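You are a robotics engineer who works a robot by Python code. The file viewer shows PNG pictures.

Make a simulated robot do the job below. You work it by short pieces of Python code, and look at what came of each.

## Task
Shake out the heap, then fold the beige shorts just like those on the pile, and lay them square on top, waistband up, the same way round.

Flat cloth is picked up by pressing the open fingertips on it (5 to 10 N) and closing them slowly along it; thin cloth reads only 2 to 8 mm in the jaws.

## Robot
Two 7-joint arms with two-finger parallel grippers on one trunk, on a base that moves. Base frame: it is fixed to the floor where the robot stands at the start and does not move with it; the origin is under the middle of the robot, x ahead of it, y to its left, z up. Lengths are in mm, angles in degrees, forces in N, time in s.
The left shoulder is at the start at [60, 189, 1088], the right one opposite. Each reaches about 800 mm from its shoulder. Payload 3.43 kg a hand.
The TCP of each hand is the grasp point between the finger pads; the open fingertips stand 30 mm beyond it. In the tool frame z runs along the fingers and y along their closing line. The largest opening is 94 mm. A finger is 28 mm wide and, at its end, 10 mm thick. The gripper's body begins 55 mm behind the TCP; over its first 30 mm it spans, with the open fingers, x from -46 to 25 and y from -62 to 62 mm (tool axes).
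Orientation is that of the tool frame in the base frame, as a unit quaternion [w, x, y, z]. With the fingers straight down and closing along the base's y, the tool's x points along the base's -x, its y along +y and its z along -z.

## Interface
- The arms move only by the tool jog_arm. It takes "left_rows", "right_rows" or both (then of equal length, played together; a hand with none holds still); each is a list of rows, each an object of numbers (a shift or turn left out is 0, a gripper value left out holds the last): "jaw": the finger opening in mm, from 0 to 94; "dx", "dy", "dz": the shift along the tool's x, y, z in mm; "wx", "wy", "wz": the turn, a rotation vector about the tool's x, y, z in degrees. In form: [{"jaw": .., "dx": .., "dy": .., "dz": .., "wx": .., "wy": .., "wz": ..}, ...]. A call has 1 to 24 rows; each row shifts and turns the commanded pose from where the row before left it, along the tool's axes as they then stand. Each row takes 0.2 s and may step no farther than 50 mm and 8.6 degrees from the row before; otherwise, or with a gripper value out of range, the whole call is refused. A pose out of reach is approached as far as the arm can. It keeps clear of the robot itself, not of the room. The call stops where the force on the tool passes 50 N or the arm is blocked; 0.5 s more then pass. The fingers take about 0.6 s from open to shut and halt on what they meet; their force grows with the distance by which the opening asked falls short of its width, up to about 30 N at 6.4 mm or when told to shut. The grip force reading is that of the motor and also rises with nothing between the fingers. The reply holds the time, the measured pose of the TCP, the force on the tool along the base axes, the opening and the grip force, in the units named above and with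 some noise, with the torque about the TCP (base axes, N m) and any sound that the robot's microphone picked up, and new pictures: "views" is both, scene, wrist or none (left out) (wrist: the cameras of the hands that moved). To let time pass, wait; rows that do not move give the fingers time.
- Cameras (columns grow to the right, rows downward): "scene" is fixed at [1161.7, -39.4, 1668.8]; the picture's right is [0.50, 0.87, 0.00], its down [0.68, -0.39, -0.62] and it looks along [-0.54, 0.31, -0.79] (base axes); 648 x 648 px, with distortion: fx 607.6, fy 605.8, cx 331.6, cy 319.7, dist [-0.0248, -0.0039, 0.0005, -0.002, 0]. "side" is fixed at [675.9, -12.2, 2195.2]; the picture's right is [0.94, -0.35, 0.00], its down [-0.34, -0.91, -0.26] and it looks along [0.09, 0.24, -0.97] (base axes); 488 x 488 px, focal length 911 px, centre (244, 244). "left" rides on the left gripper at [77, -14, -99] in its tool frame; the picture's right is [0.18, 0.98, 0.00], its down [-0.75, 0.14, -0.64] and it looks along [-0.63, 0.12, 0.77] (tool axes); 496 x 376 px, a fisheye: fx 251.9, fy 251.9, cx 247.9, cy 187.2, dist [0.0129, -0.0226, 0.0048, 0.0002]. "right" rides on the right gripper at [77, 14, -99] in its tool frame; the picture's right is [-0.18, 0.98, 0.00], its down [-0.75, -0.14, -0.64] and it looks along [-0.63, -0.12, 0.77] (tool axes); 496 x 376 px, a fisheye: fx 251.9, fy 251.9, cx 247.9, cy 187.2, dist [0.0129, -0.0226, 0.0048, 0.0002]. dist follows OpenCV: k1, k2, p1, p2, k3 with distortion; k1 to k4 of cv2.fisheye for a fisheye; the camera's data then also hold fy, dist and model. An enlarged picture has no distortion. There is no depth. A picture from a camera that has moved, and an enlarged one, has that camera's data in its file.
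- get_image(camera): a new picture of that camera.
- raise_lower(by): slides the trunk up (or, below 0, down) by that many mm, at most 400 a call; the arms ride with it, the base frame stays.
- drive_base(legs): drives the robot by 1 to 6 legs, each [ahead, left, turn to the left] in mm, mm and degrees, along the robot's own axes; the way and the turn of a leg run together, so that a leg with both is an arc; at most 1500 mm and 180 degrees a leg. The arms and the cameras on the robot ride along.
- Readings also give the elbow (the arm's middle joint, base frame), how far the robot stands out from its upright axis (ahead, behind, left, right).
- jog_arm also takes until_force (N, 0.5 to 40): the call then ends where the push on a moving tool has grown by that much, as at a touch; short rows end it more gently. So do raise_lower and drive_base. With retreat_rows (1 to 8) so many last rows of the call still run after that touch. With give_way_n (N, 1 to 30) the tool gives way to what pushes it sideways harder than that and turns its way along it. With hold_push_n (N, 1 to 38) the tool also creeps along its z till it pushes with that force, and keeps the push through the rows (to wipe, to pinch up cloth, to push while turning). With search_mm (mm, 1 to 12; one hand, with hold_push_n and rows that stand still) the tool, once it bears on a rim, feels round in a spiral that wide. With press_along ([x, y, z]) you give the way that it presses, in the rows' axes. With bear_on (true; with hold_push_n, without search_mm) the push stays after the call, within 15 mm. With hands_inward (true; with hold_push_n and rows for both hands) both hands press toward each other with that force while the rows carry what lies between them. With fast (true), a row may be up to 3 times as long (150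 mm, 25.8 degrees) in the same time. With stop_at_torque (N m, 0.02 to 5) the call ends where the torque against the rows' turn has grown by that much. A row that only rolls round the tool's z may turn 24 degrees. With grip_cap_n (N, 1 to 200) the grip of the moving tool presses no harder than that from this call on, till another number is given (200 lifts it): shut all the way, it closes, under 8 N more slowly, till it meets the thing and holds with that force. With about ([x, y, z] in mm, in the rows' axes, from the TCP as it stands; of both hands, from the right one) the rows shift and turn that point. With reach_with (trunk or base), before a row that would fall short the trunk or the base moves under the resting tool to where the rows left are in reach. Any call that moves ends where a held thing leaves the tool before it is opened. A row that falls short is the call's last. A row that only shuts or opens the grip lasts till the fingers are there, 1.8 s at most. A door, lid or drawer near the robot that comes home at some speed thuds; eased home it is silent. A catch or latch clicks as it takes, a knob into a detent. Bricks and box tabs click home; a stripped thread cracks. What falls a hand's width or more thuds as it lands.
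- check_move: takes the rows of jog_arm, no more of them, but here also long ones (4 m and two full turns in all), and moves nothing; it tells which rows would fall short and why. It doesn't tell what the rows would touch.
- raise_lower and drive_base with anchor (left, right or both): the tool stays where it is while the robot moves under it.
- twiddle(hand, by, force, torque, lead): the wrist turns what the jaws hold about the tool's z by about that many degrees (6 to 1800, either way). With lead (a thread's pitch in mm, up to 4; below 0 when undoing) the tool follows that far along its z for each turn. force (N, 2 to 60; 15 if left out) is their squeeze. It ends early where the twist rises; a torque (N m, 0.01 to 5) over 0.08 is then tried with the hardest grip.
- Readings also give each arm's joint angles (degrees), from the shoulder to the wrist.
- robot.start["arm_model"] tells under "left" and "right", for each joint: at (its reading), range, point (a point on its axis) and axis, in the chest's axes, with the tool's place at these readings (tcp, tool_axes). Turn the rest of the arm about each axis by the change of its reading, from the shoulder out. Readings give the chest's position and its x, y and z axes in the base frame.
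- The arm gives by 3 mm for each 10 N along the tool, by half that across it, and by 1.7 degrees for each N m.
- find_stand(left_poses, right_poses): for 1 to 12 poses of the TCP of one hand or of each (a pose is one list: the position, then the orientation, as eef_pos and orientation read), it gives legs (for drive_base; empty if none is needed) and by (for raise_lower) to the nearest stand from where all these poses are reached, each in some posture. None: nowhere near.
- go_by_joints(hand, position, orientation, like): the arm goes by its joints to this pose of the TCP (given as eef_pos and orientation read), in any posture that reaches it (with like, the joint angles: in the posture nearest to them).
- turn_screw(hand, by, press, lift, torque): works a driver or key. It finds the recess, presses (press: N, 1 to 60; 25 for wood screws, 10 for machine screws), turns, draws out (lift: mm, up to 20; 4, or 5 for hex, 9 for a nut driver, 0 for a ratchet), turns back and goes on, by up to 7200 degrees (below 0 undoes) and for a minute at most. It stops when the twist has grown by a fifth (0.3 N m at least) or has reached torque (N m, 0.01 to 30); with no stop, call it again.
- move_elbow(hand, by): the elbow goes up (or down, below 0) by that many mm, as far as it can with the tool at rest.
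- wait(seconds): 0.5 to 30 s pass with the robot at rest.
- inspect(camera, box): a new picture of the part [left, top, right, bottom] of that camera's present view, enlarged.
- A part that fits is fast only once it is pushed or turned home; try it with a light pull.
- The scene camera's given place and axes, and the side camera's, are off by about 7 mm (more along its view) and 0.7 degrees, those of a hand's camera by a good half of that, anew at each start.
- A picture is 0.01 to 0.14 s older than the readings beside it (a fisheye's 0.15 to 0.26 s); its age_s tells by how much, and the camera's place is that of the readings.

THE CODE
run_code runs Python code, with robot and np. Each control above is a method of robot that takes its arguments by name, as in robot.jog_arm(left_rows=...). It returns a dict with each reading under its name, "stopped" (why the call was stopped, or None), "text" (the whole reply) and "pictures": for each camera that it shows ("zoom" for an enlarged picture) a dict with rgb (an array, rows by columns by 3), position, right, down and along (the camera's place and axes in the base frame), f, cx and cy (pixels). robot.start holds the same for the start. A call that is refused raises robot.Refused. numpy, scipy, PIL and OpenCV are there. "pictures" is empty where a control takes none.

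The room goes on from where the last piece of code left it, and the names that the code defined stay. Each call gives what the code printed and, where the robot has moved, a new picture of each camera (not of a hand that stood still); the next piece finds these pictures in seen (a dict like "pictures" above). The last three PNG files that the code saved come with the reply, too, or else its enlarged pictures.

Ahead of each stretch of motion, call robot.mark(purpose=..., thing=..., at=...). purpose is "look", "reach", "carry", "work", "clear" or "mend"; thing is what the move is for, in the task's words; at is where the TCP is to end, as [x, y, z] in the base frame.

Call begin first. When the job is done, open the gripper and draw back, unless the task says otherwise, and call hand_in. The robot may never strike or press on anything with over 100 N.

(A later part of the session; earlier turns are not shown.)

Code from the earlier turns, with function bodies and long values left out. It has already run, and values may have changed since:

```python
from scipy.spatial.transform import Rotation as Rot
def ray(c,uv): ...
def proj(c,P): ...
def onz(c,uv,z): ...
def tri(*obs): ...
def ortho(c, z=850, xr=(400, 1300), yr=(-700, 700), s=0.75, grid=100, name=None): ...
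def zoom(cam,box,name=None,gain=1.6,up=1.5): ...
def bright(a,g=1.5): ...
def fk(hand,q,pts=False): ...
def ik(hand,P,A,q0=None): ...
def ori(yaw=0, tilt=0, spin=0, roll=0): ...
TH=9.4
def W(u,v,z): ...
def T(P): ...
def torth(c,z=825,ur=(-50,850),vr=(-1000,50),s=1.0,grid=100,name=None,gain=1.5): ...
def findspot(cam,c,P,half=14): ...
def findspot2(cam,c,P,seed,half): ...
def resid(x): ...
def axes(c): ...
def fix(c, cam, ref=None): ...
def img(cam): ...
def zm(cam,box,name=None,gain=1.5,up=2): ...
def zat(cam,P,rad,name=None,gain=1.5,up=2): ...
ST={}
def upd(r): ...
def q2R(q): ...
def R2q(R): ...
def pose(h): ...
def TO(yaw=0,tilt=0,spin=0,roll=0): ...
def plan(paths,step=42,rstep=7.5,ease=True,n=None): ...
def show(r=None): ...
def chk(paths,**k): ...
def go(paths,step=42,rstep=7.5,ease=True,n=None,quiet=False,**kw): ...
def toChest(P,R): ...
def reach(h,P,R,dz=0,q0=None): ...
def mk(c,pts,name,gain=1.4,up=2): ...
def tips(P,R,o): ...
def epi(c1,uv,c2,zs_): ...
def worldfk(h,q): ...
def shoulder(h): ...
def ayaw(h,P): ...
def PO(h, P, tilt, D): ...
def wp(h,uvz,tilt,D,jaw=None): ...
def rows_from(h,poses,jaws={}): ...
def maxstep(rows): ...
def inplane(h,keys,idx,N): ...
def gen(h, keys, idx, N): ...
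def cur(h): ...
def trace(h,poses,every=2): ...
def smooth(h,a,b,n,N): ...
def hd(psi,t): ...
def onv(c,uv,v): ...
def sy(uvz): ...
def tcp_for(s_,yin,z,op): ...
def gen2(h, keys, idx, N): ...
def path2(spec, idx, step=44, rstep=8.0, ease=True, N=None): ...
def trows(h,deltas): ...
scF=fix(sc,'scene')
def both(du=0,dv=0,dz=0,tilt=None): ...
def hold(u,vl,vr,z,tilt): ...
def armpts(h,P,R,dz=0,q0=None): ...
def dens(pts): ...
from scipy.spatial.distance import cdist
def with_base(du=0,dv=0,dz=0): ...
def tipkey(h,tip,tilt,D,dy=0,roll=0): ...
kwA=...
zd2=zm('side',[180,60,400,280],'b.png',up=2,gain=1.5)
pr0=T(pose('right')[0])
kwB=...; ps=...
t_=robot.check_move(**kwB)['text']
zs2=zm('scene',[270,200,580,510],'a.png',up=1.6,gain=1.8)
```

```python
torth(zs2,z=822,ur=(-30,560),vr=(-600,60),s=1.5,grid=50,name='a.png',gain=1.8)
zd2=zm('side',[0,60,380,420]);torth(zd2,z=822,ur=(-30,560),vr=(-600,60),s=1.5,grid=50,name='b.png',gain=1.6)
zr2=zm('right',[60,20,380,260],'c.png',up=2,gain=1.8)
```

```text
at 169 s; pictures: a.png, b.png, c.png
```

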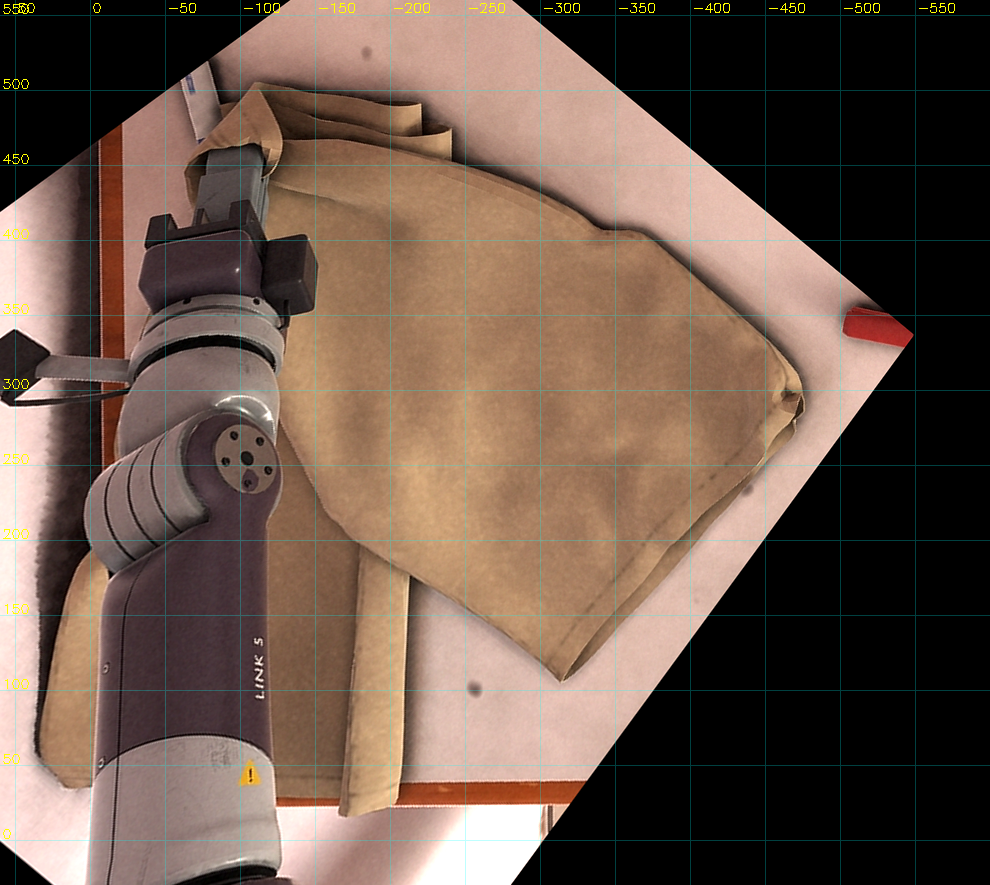

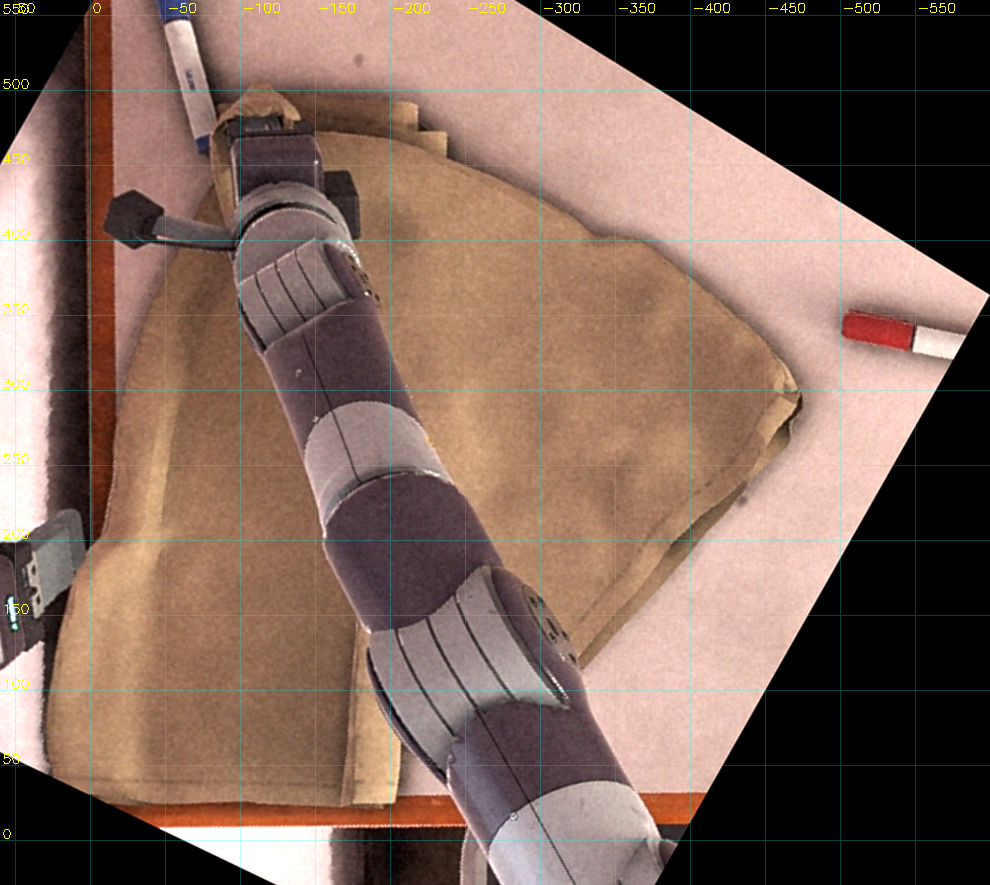

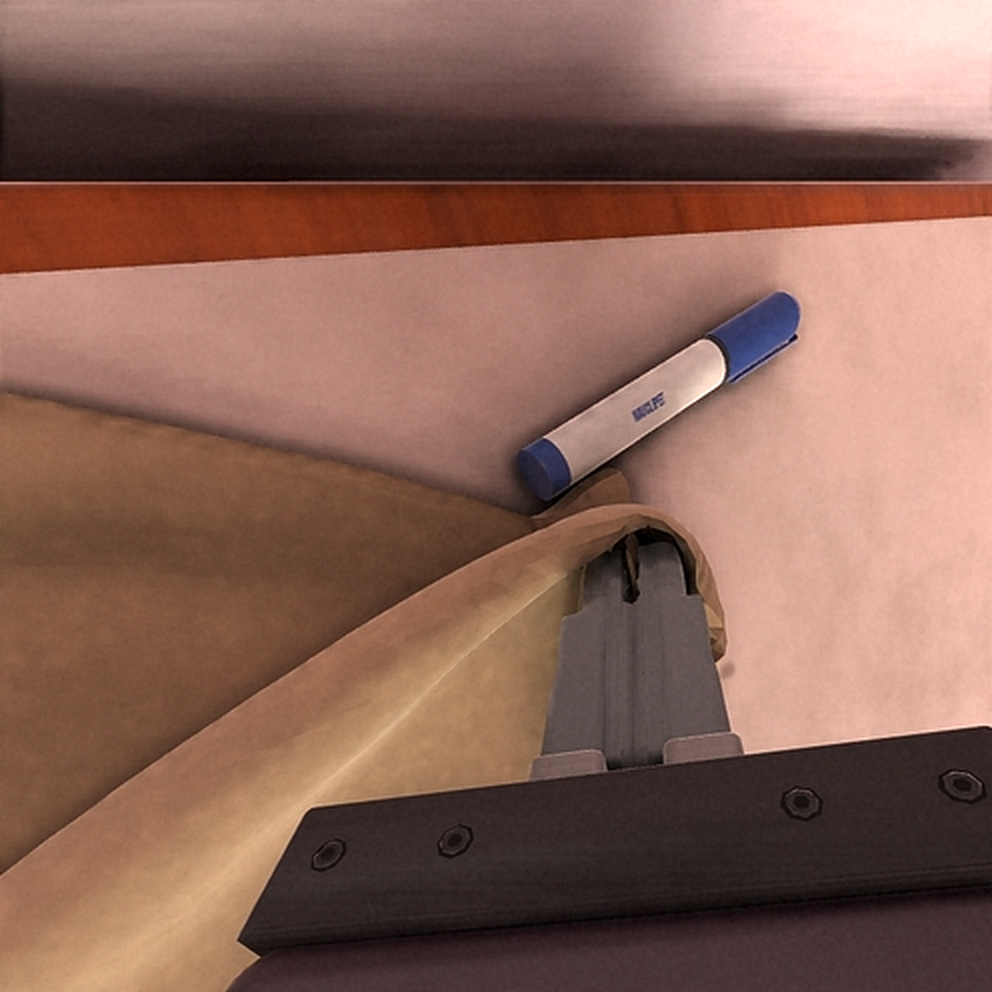

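```python
pr,Rr=pose('right')
rows=[{'wz':-12,'dz':-4}]+[{'wz':-8.4,'dz':-2}]*0
rows=[{'wz':-12}]+[{'wz':-23}]*7+[{'wz':-12}]
print(robot.check_move(right_rows=rows)['text'])
robot.mark(purpose='mend',thing='beige shorts: unwind the waist corner',at=pr.tolist())
r=upd(robot.jog_arm(right_rows=rows));show()
zs3=zm('scene',[450,350,580,480],'c.png',up=1.5,gain=1.9)
for uv in [(62,325),(90,405),(186,280),(214,328)]: print([T(onz(scF,uv,z)).round().tolist() for z in (200,300)], [onz(scF,uv,z).round().tolist() for z in (200,300)])
```

```text
every row is in reach
left [ 175.7  -94.4 1170.8] z-axis [ 0.34  0.03 -0.94] open 55.5 F [0.0, -0.2, 0.5] q [5.0, -14.8, 17.6, 114.0, 0.0, 43.0, -4.7]
right [ 442.  -136.2  881.8] z-axis [ 0.6   0.36 -0.71] open 2.8 F [1.5, -0.7, 0.5] q [-31.6, 76.3, 9.1, 41.0, -1.1, 8.6, -62.1]
chest [-213.2 -311.5 1144.9] t 172.1 stopped None
[[-732.0, -599.0, 200.0], [-639.0, -604.0, 300.0]] [[-184.0, -183.0, 200.0], [-92.0, -173.0, 300.0]]
[[-426.0, -658.0, 200.0], [-354.0, -659.0, 300.0]] [[128.0, -192.0, 200.0], [199.0, -181.0, 300.0]]
[[-647.0, -217.0, 200.0], [-560.0, -248.0, 300.0]] [[-163.0, 208.0, 200.0], [-72.0, 191.0, 300.0]]
[[-430.0, -253.0, 200.0], [-358.0, -282.0, 300.0]] [[57.0, 207.0, 200.0], [133.0, 191.0, 300.0]]
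at 172 s; pictures: scene, right, side, c.png
```

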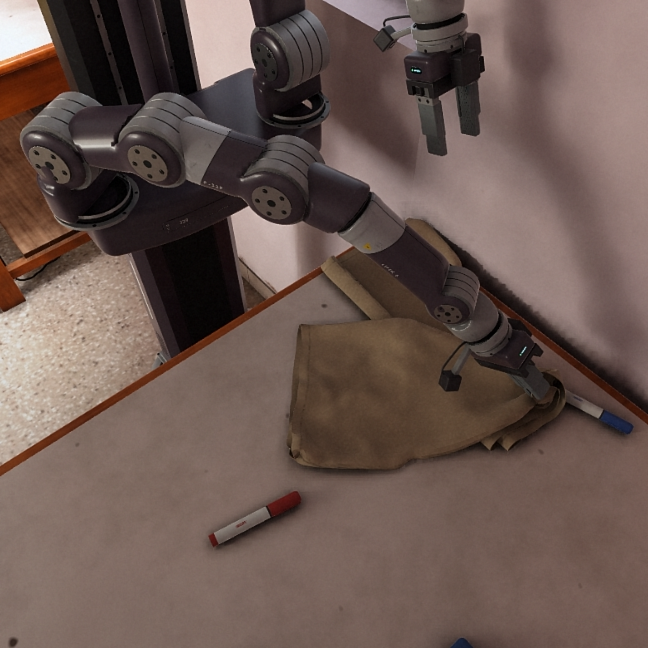

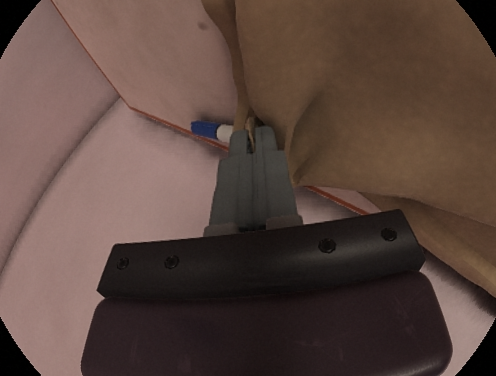

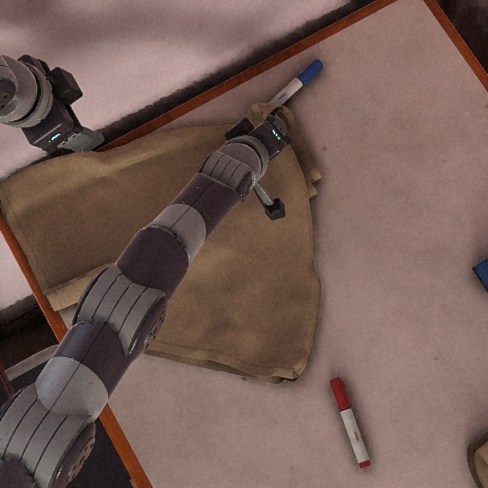

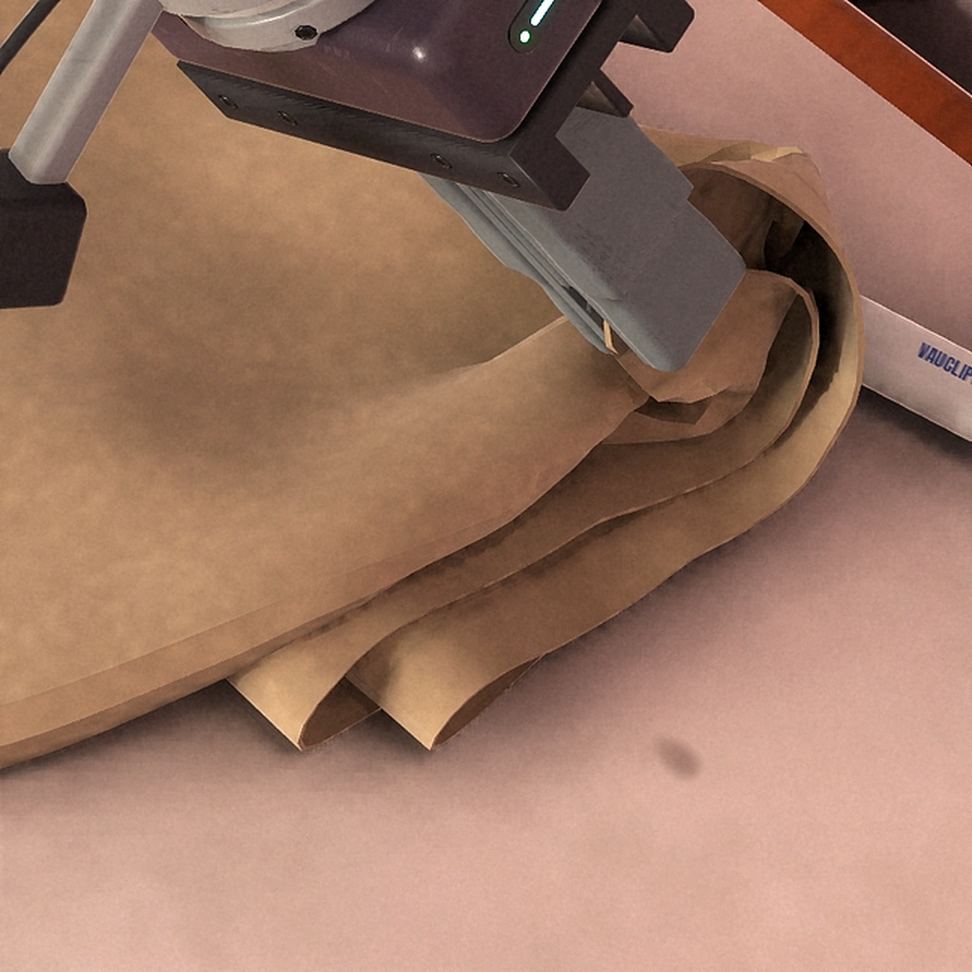

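```python
pr0=T(pose('right')[0])
kw,ps=path2({'right':[(*pr0,0,45,0,93),(*(pr0+[-32,-19,48]),0,43,0,90),(350,-300,1050,0,30,0,55),(200,-640,1150,0,20,0,0)]},[0,1,3,7],step=46)
kw['right_rows']=[{'jaw':30}]+kw['right_rows'];kw['right_rows'][6]['jaw']=54
t_=robot.check_move(**kw)['text'];print(len(kw['right_rows']),t_)
if 'every row' in t_:
    robot.mark(purpose='mend',thing='beige shorts: let go of the waist corner',at=ps['right'][-1][0].tolist())
    r=upd(robot.jog_arm(**kw))
    robot.mark(purpose='mend',thing='beige shorts: reach the hem corner of the slid leg',at=W(175,-300,1170).tolist())
    r=upd(robot.drive_base(legs=[[-4,-208,0]]));show()
```

```text
17 every row is in reach
left [ 170.9 -305.2 1171.2] z-axis [ 0.33  0.03 -0.94] open 55.5 F [0.0, 0.0, 0.8] q [4.9, -14.3, 17.5, 113.6, -0.1, 43.5, -4.6]
right [ 200.4 -850.8 1148.1] z-axis [ 0.32 -0.12 -0.94] open 53.9 F [0.3, 0.7, 0.3] q [21.6, -3.3, 16.9, 107.1, 0.6, 39.1, -22.4]
chest [-217.4 -523.5 1145. ] t 179.1 stopped None
at 179 s; pictures: scene, right, left, side
```

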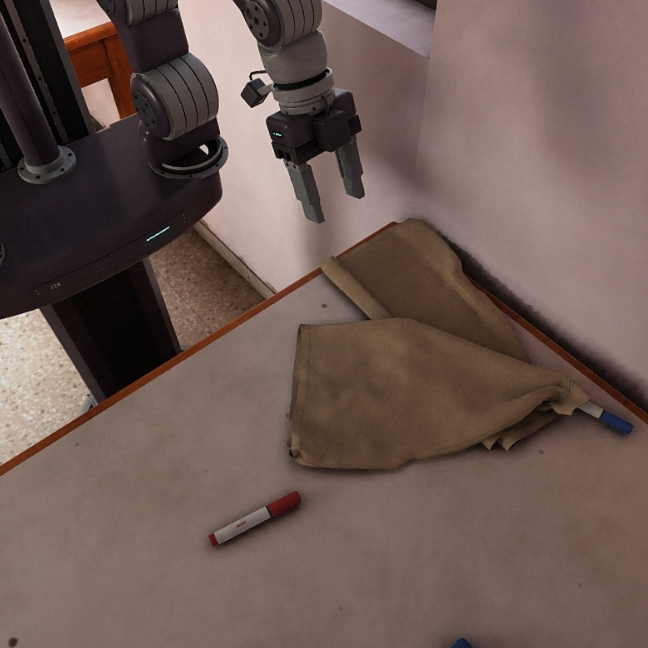

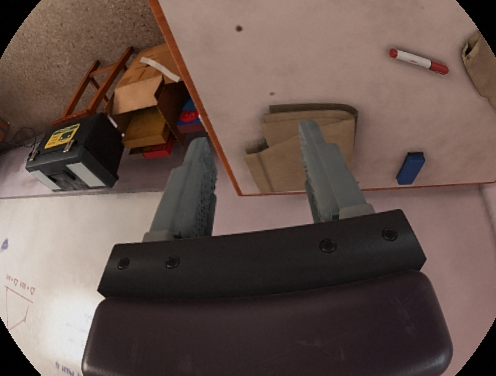

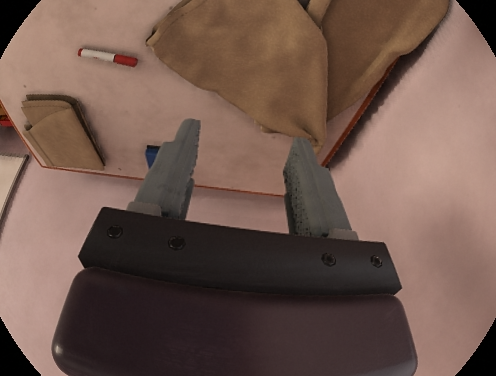

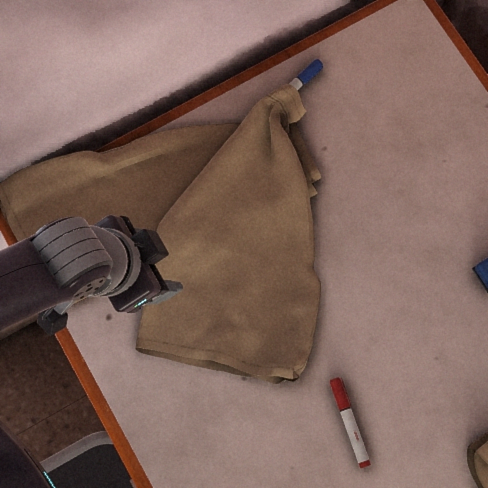

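```python
zside_r=zm('right',[10,20,230,220],'c.png',up=2,gain=1.4)
zp4=zm('right',[235,90,370,205])
zd2=zm('side',[220,270,380,430]);torth(zd2,z=816,ur=(230,440),vr=(-540,-310),s=4,grid=20,name='a.png',gain=1.5)
zs3=zm('scene',[470,340,610,470],'b.png',up=1.5,gain=1.9)
```

```text
at 179 s; pictures: c.png, a.png, b.png
```

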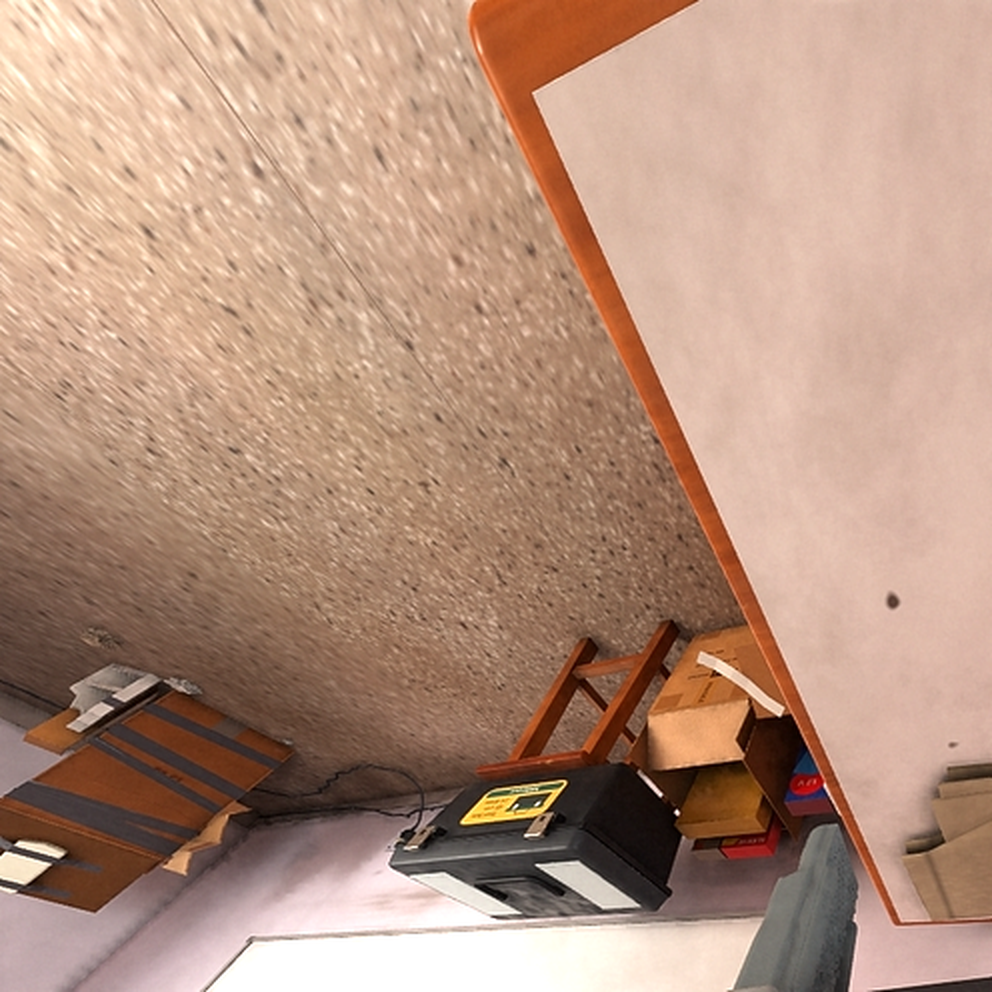

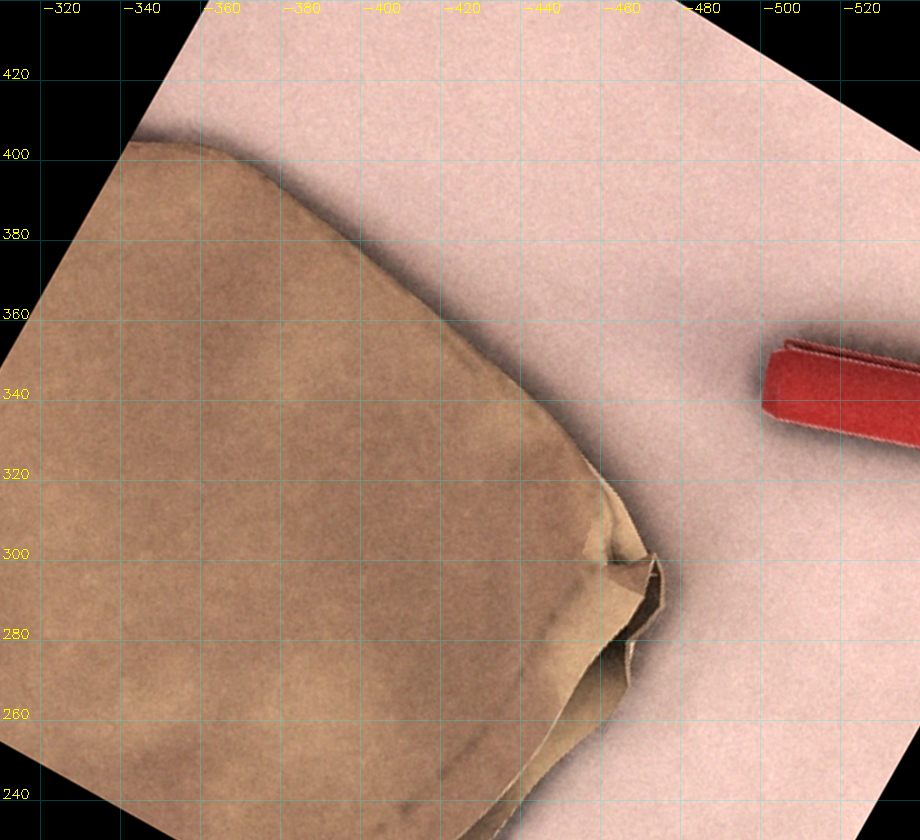

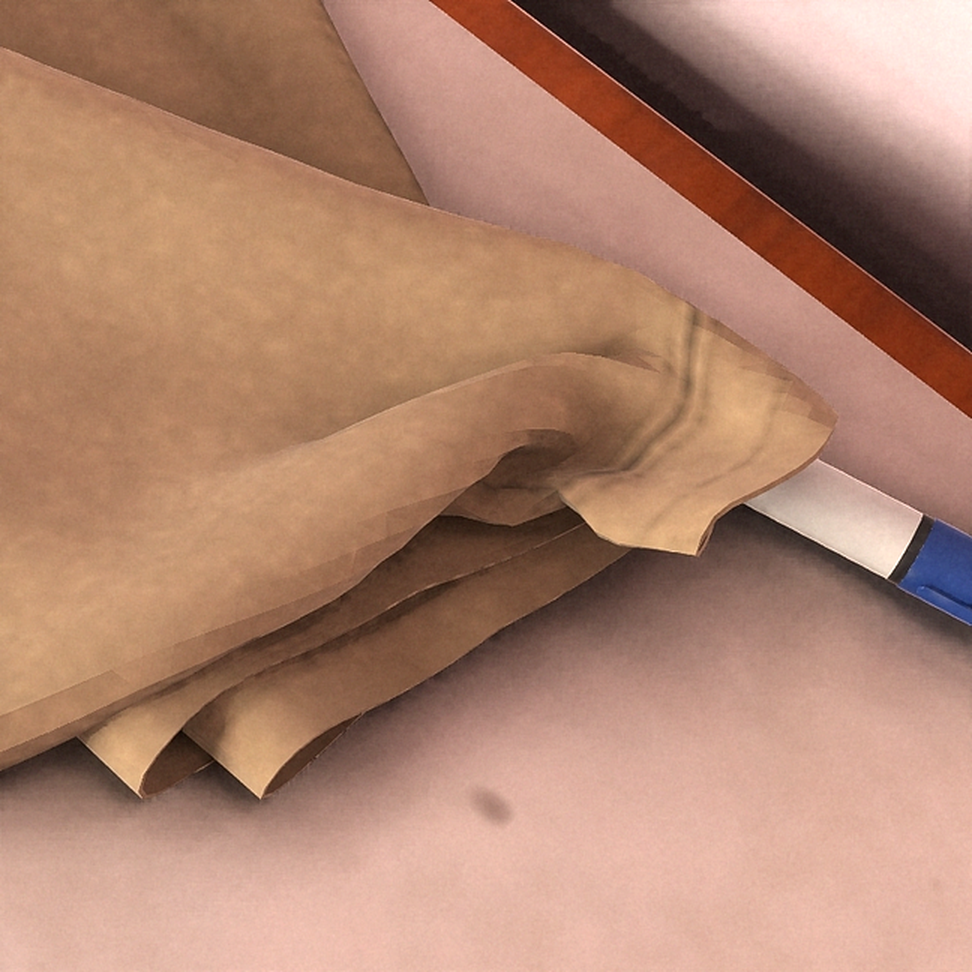

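```python
def scoopR(nhead,lean,D):
    # fingers down, leaning so that the finger on the side 'nhead' is lower (tips point inward); D heading of tool -x
    return TO(nhead,-lean,D-nhead)
RL=scoopR(-41,3,49);GL=W(337,-421,850)
print(reach('left',GL,RL,q0=[-10,50,20,70,0,40,60]),reach('left',GL+[0,0,100],RL,q0=[-10,50,20,70,0,40,60]))
pl={'left':[(W(300,-400,1010),TO(-10,8,45),54),(GL+[0,0,55],RL),(GL+[0,0,12],RL)]}
r=chk(pl)
if 'every row' in r['text']:
    robot.mark(purpose='reach',thing='beige shorts, hem corner of the right leg',at=GL.tolist())
    go(pl)
    c=img('left');mk(c,[W(350,-432,816),W(380,-398,816),W(300,-473,816)],'a.png')
    zat('scene',W(337,-421,830),90,'b.png',up=1.4,gain=1.8)
```

```text
(array([-11.,  61.,  16.,  60.,  -2.,  46.,  61.]), np.float64(0.0)) (array([-11.,  49.,  13.,  65.,  -2.,  55.,  60.]), np.float64(0.0))
11 rows: every row is in reach
left [ 337.3 -420.6  861.5] z-axis [-0.04  0.03 -1.  ] open 55.5 F [0.0, 0.2, 0.2] q [-10.7, 59.7, 14.2, 62.3, -1.9, 46.3, 61.0]
right [ 200.8 -849.5 1148.5] z-axis [ 0.32 -0.12 -0.94] open 53.9 F [0.2, 0.5, 0.2] q [21.6, -5.8, 21.6, 104.7, 0.6, 39.2, -22.5]
chest [-216.1 -522.6 1147.4] t 181.7 stopped None
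at 182 s; pictures: scene, left, side, a.png, b.png
```

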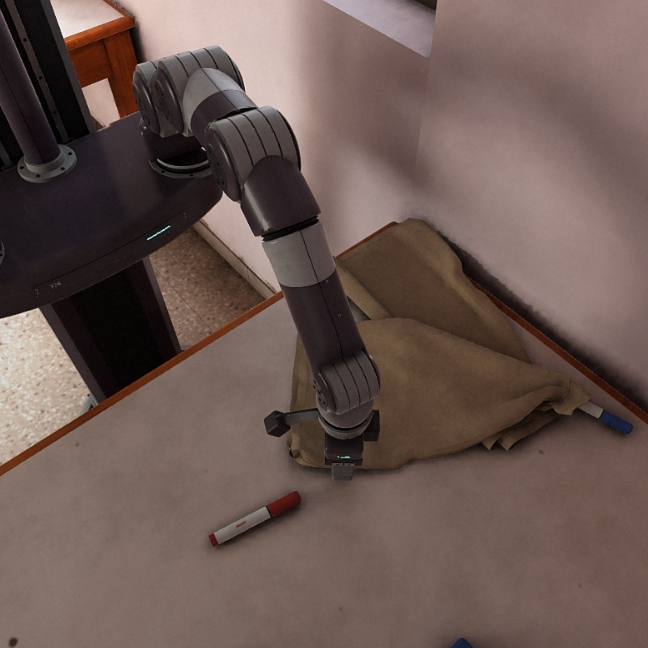

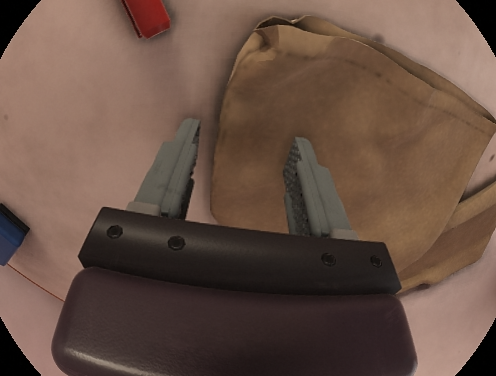

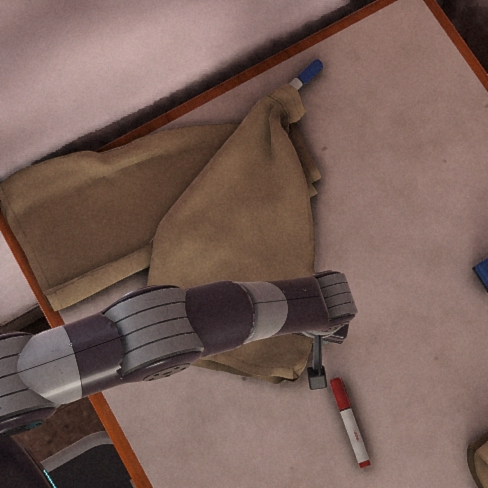

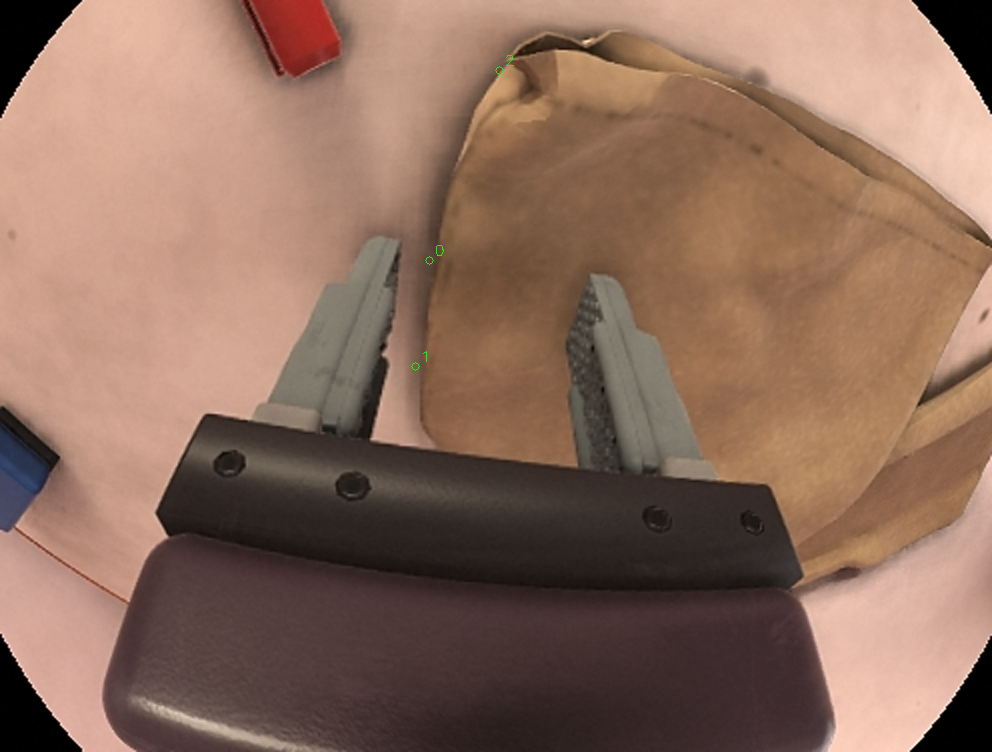

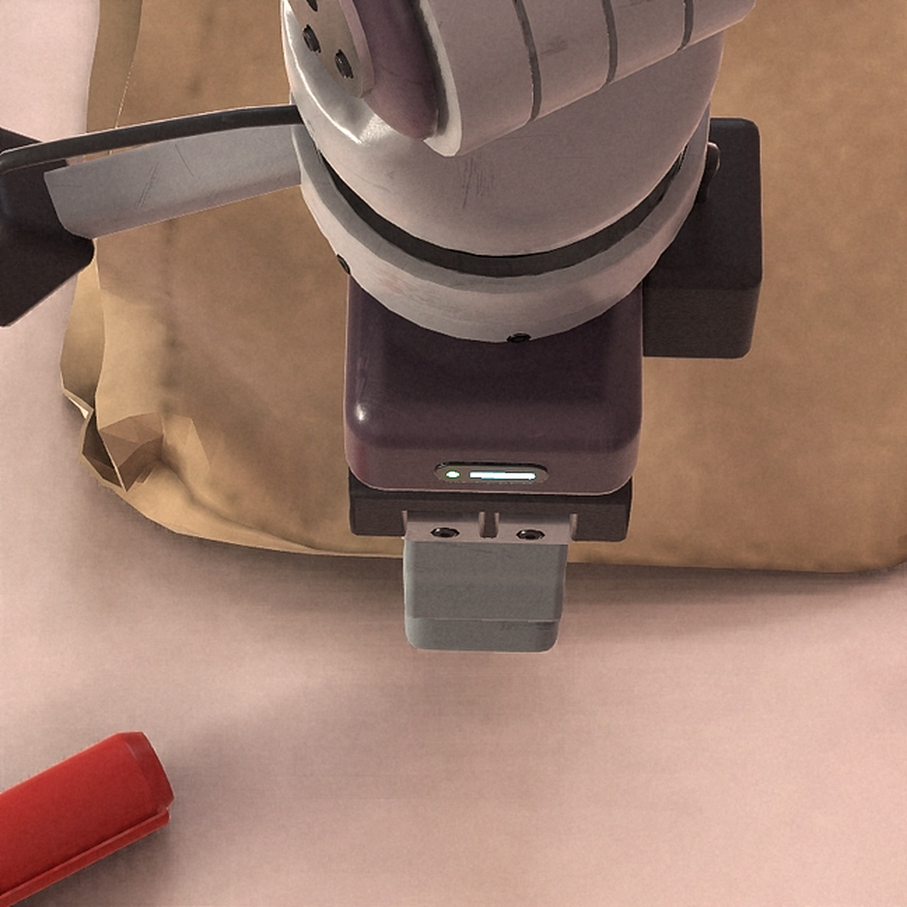

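```python
robot.mark(purpose='reach',thing='beige shorts, hem corner of the right leg',at=GL.tolist())
r=upd(robot.jog_arm(left_rows=[{'dz':4}]*7,until_force=4));show()
r=upd(robot.jog_arm(left_rows=[{},{}]+[{'jaw':j} for j in (46,38,30,22,14,7,0)]+[{}],hold_push_n=7));show();print(r['text'][-300:])
zl2=zm('left',[150,50,350,250],'a.png',up=2,gain=1.6)
```

```text
left [ 337.4 -420.   844.3] z-axis [-0.04  0.03 -1.  ] open 55.5 F [0.0, -0.2, 0.6] q [-10.6, 61.9, 14.5, 61.0, -1.9, 44.9, 61.0]
right [ 200.8 -849.5 1148.4] z-axis [ 0.32 -0.12 -0.94] open 53.9 F [0.6, 0.5, 0.4] q [21.6, -5.8, 21.6, 104.7, 0.6, 39.3, -22.4]
chest [-216.2 -522.6 1147.3] t 183.5 stopped stopped in row 7 (left hand): the force on the tool changed by as much as was asked; the commanded pose now lies on the row's line, as far along as the tool got
left [ 336.7 -420.1  843.8] z-axis [-0.04  0.04 -1.  ] open 5.9 F [-1.5, 0.5, 7.4] q [-10.8, 61.9, 14.6, 61.1, -2.3, 44.7, 61.1]
right [ 200.2 -849.5 1148.6] z-axis [ 0.32 -0.12 -0.94] open 53.9 F [0.2, 0.3, 0.5] q [21.6, -5.7, 21.6, 104.6, 0.6, 39.3, -22.4]
chest [-217.2 -522.7 1147.5] t 186.0 stopped None
 turn about the tool's z of: [230.0, -110.0]
trunk travel left (down, up): [-720.0, 270.0]
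robot x, y, heading: [312.3, -22.7, 9.5]
stands out: [610.0, 260.0, 260.0, 370.0]
chest position: [311.1, -24.2, 1147.5]
chest axes: [[0.986, 0.1665, -0.0008], [-0.1665, 0.986, 0.0006], [0.0009, -0.0004, 1.0]]
at 186 s; pictures: scene, left, side, a.png
```

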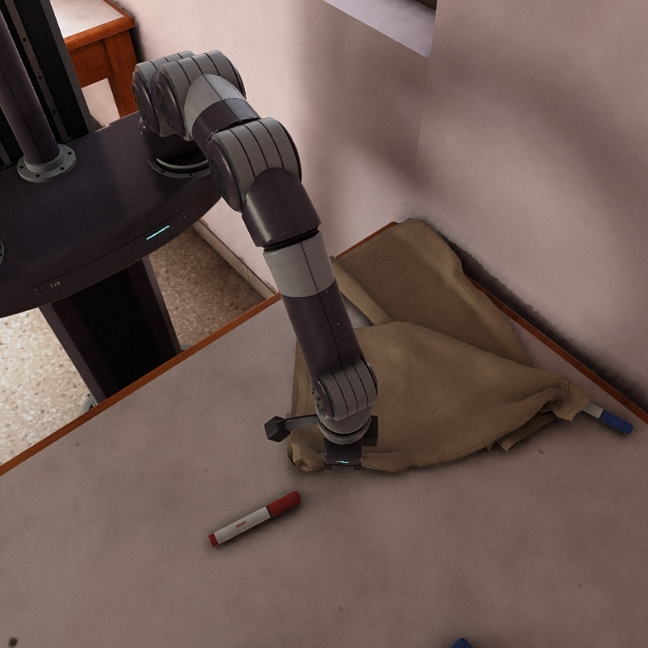

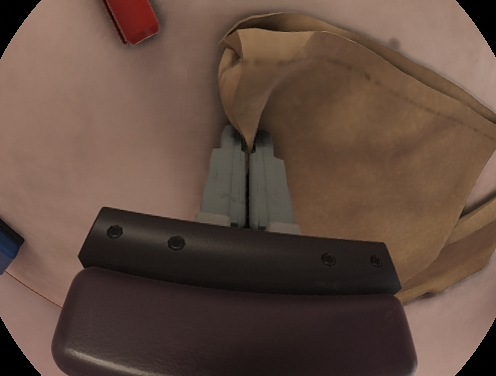

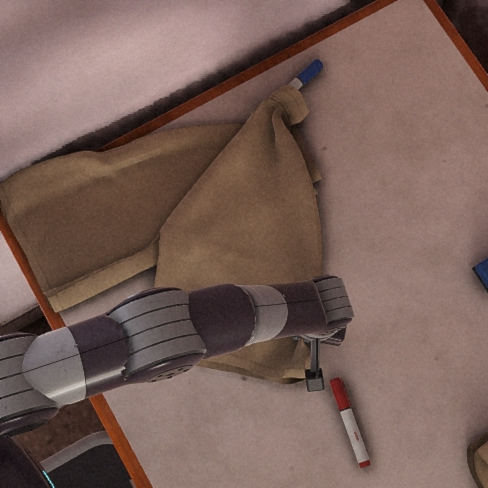

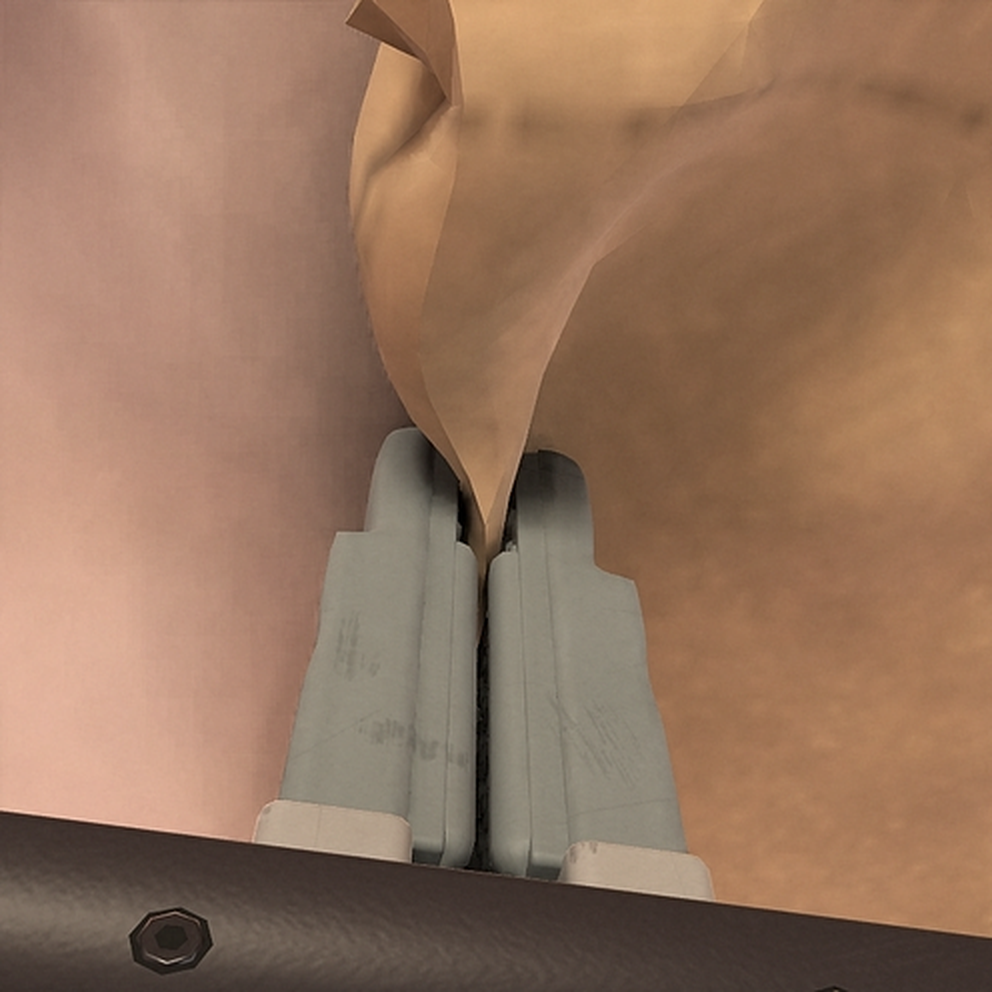

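```python
pl={'left':[(W(330,-424,858),None),(W(275,-485,862),TO(0,0,38)),(W(205,-540,862),TO(0,0,22)),(W(130,-538,860),TO(0,0,8)),(W(75,-515,858),TO(0,0,0))]}
r=chk(pl,step=24)
if 'every row' in r['text']:
    robot.mark(purpose='mend',thing='beige shorts: draw the right leg back flat',at=W(75,-515,858).tolist())
    go(pl,step=24)
```

```text
15 rows: every row is in reach
left [  75.  -515.1  855.9] z-axis [-0. -0. -1.] open 3.4 F [0.9, 0.0, 0.1] q [-38.0, 25.9, 39.2, 108.1, 0.9, 6.6, 37.2]
right [ 200.8 -849.8 1148.3] z-axis [ 0.32 -0.12 -0.94] open 53.9 F [0.2, 0.6, 0.3] q [21.5, -5.6, 21.6, 104.5, 0.6, 39.3, -22.3]
chest [-217.  -523.1 1147.5] t 190.0 stopped None
at 190 s; pictures: scene, left, side
```

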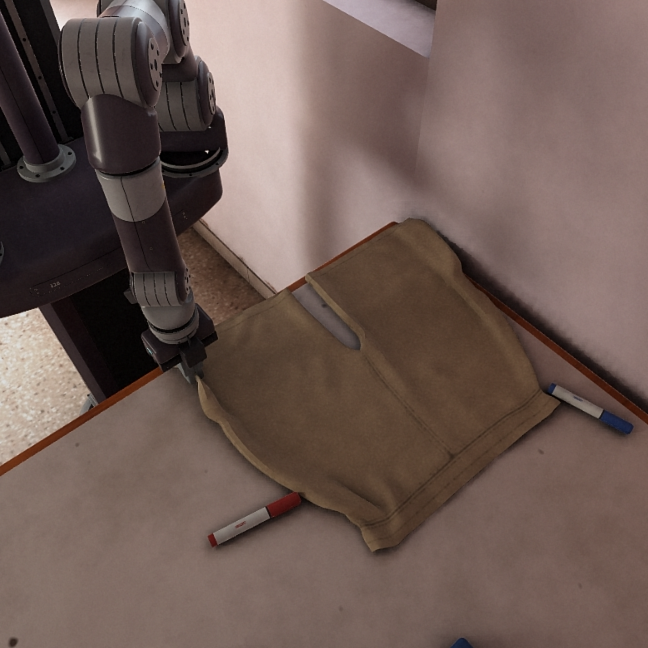

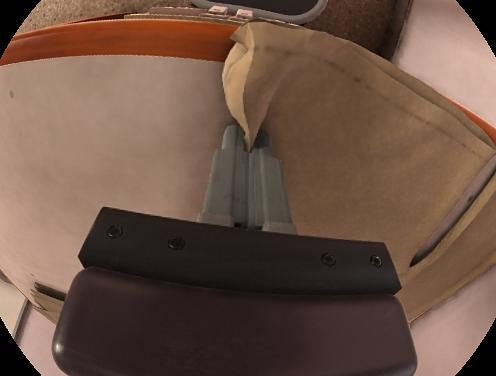

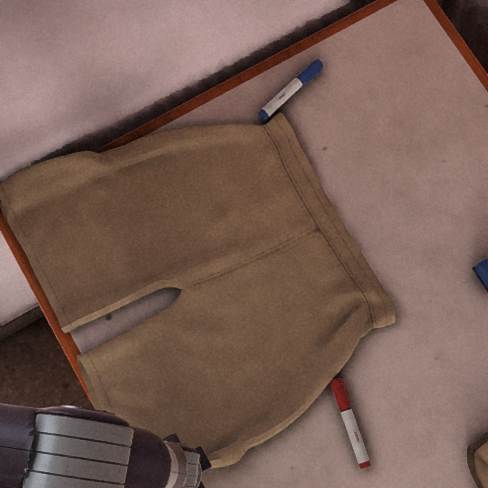

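```python
zd2=zm('side',[0,60,430,488]);torth(zd2,z=816,ur=(-30,560),vr=(-620,60),s=1.45,grid=50,name='a.png',gain=1.6)
zd3=zm('side',[310,260,430,400]);torth(zd3,z=816,ur=(320,520),vr=(-560,-360),s=4.5,grid=20,name='b.png',gain=1.6)
zs3=zm('scene',[270,450,420,580],'c.png',up=1.4,gain=1.9)
def with_stand(u,v,head,z=None):
    class C:
        def __enter__(s):
            s.c=(list(ST['chest position']),ST['chest axes']);ST['chest position']=list(W(u,v,z or s.c[0][2]));ST['chest axes']=Rot.from_euler('z',TH+head,degrees=True).as_matrix().T.tolist()
        def __exit__(s,*a): ST['chest position'],ST['chest axes']=s.c
    return C()
for st in [(-238,-650,45),(-238,-600,45),(-238,-560,45),(-236,-600,35),(-232,-620,55)]:
  with with_stand(*st):
    out=[]
    for (rp,rt,lp,lr) in [((465,-448,815),10,(75,-515,858),0),((445,-415,950),15,(60,-420,1050),0),((440,-250,835),40,(60,-150,865),0)]:
        Pt=W(*rp);R_=PO('right',Pt,rt,0);qr,er,ar=armpts('right',Pt-R_[:,2]*28,R_,0,[20,60,10,60,0,30,20])
        Pl=W(*lp);ql,el,al=armpts('left',Pl,PO('left',Pl,lr,0),0,[-30,30,20,90,0,40,10])
        out.append((round(er),round(el),int(cdist(dens(ar),dens(al)).min())))
    print(st,out)
```

```text
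(-238, -650, 45) [(0, 0, 154), (0, 0, 205), (0, 0, 337)]
(-238, -600, 45) [(0, 0, 136), (0, 0, 183), (0, 0, 326)]
(-238, -560, 45) [(0, 0, 117), (0, 0, 162), (0, 0, 317)]
(-236, -600, 35) [(0, 0, 136), (0, 0, 190), (0, 0, 329)]
(-232, -620, 55) [(0, 0, 135), (0, 0, 184), (0, 0, 327)]
at 190 s; pictures: a.png, b.png, c.png
```

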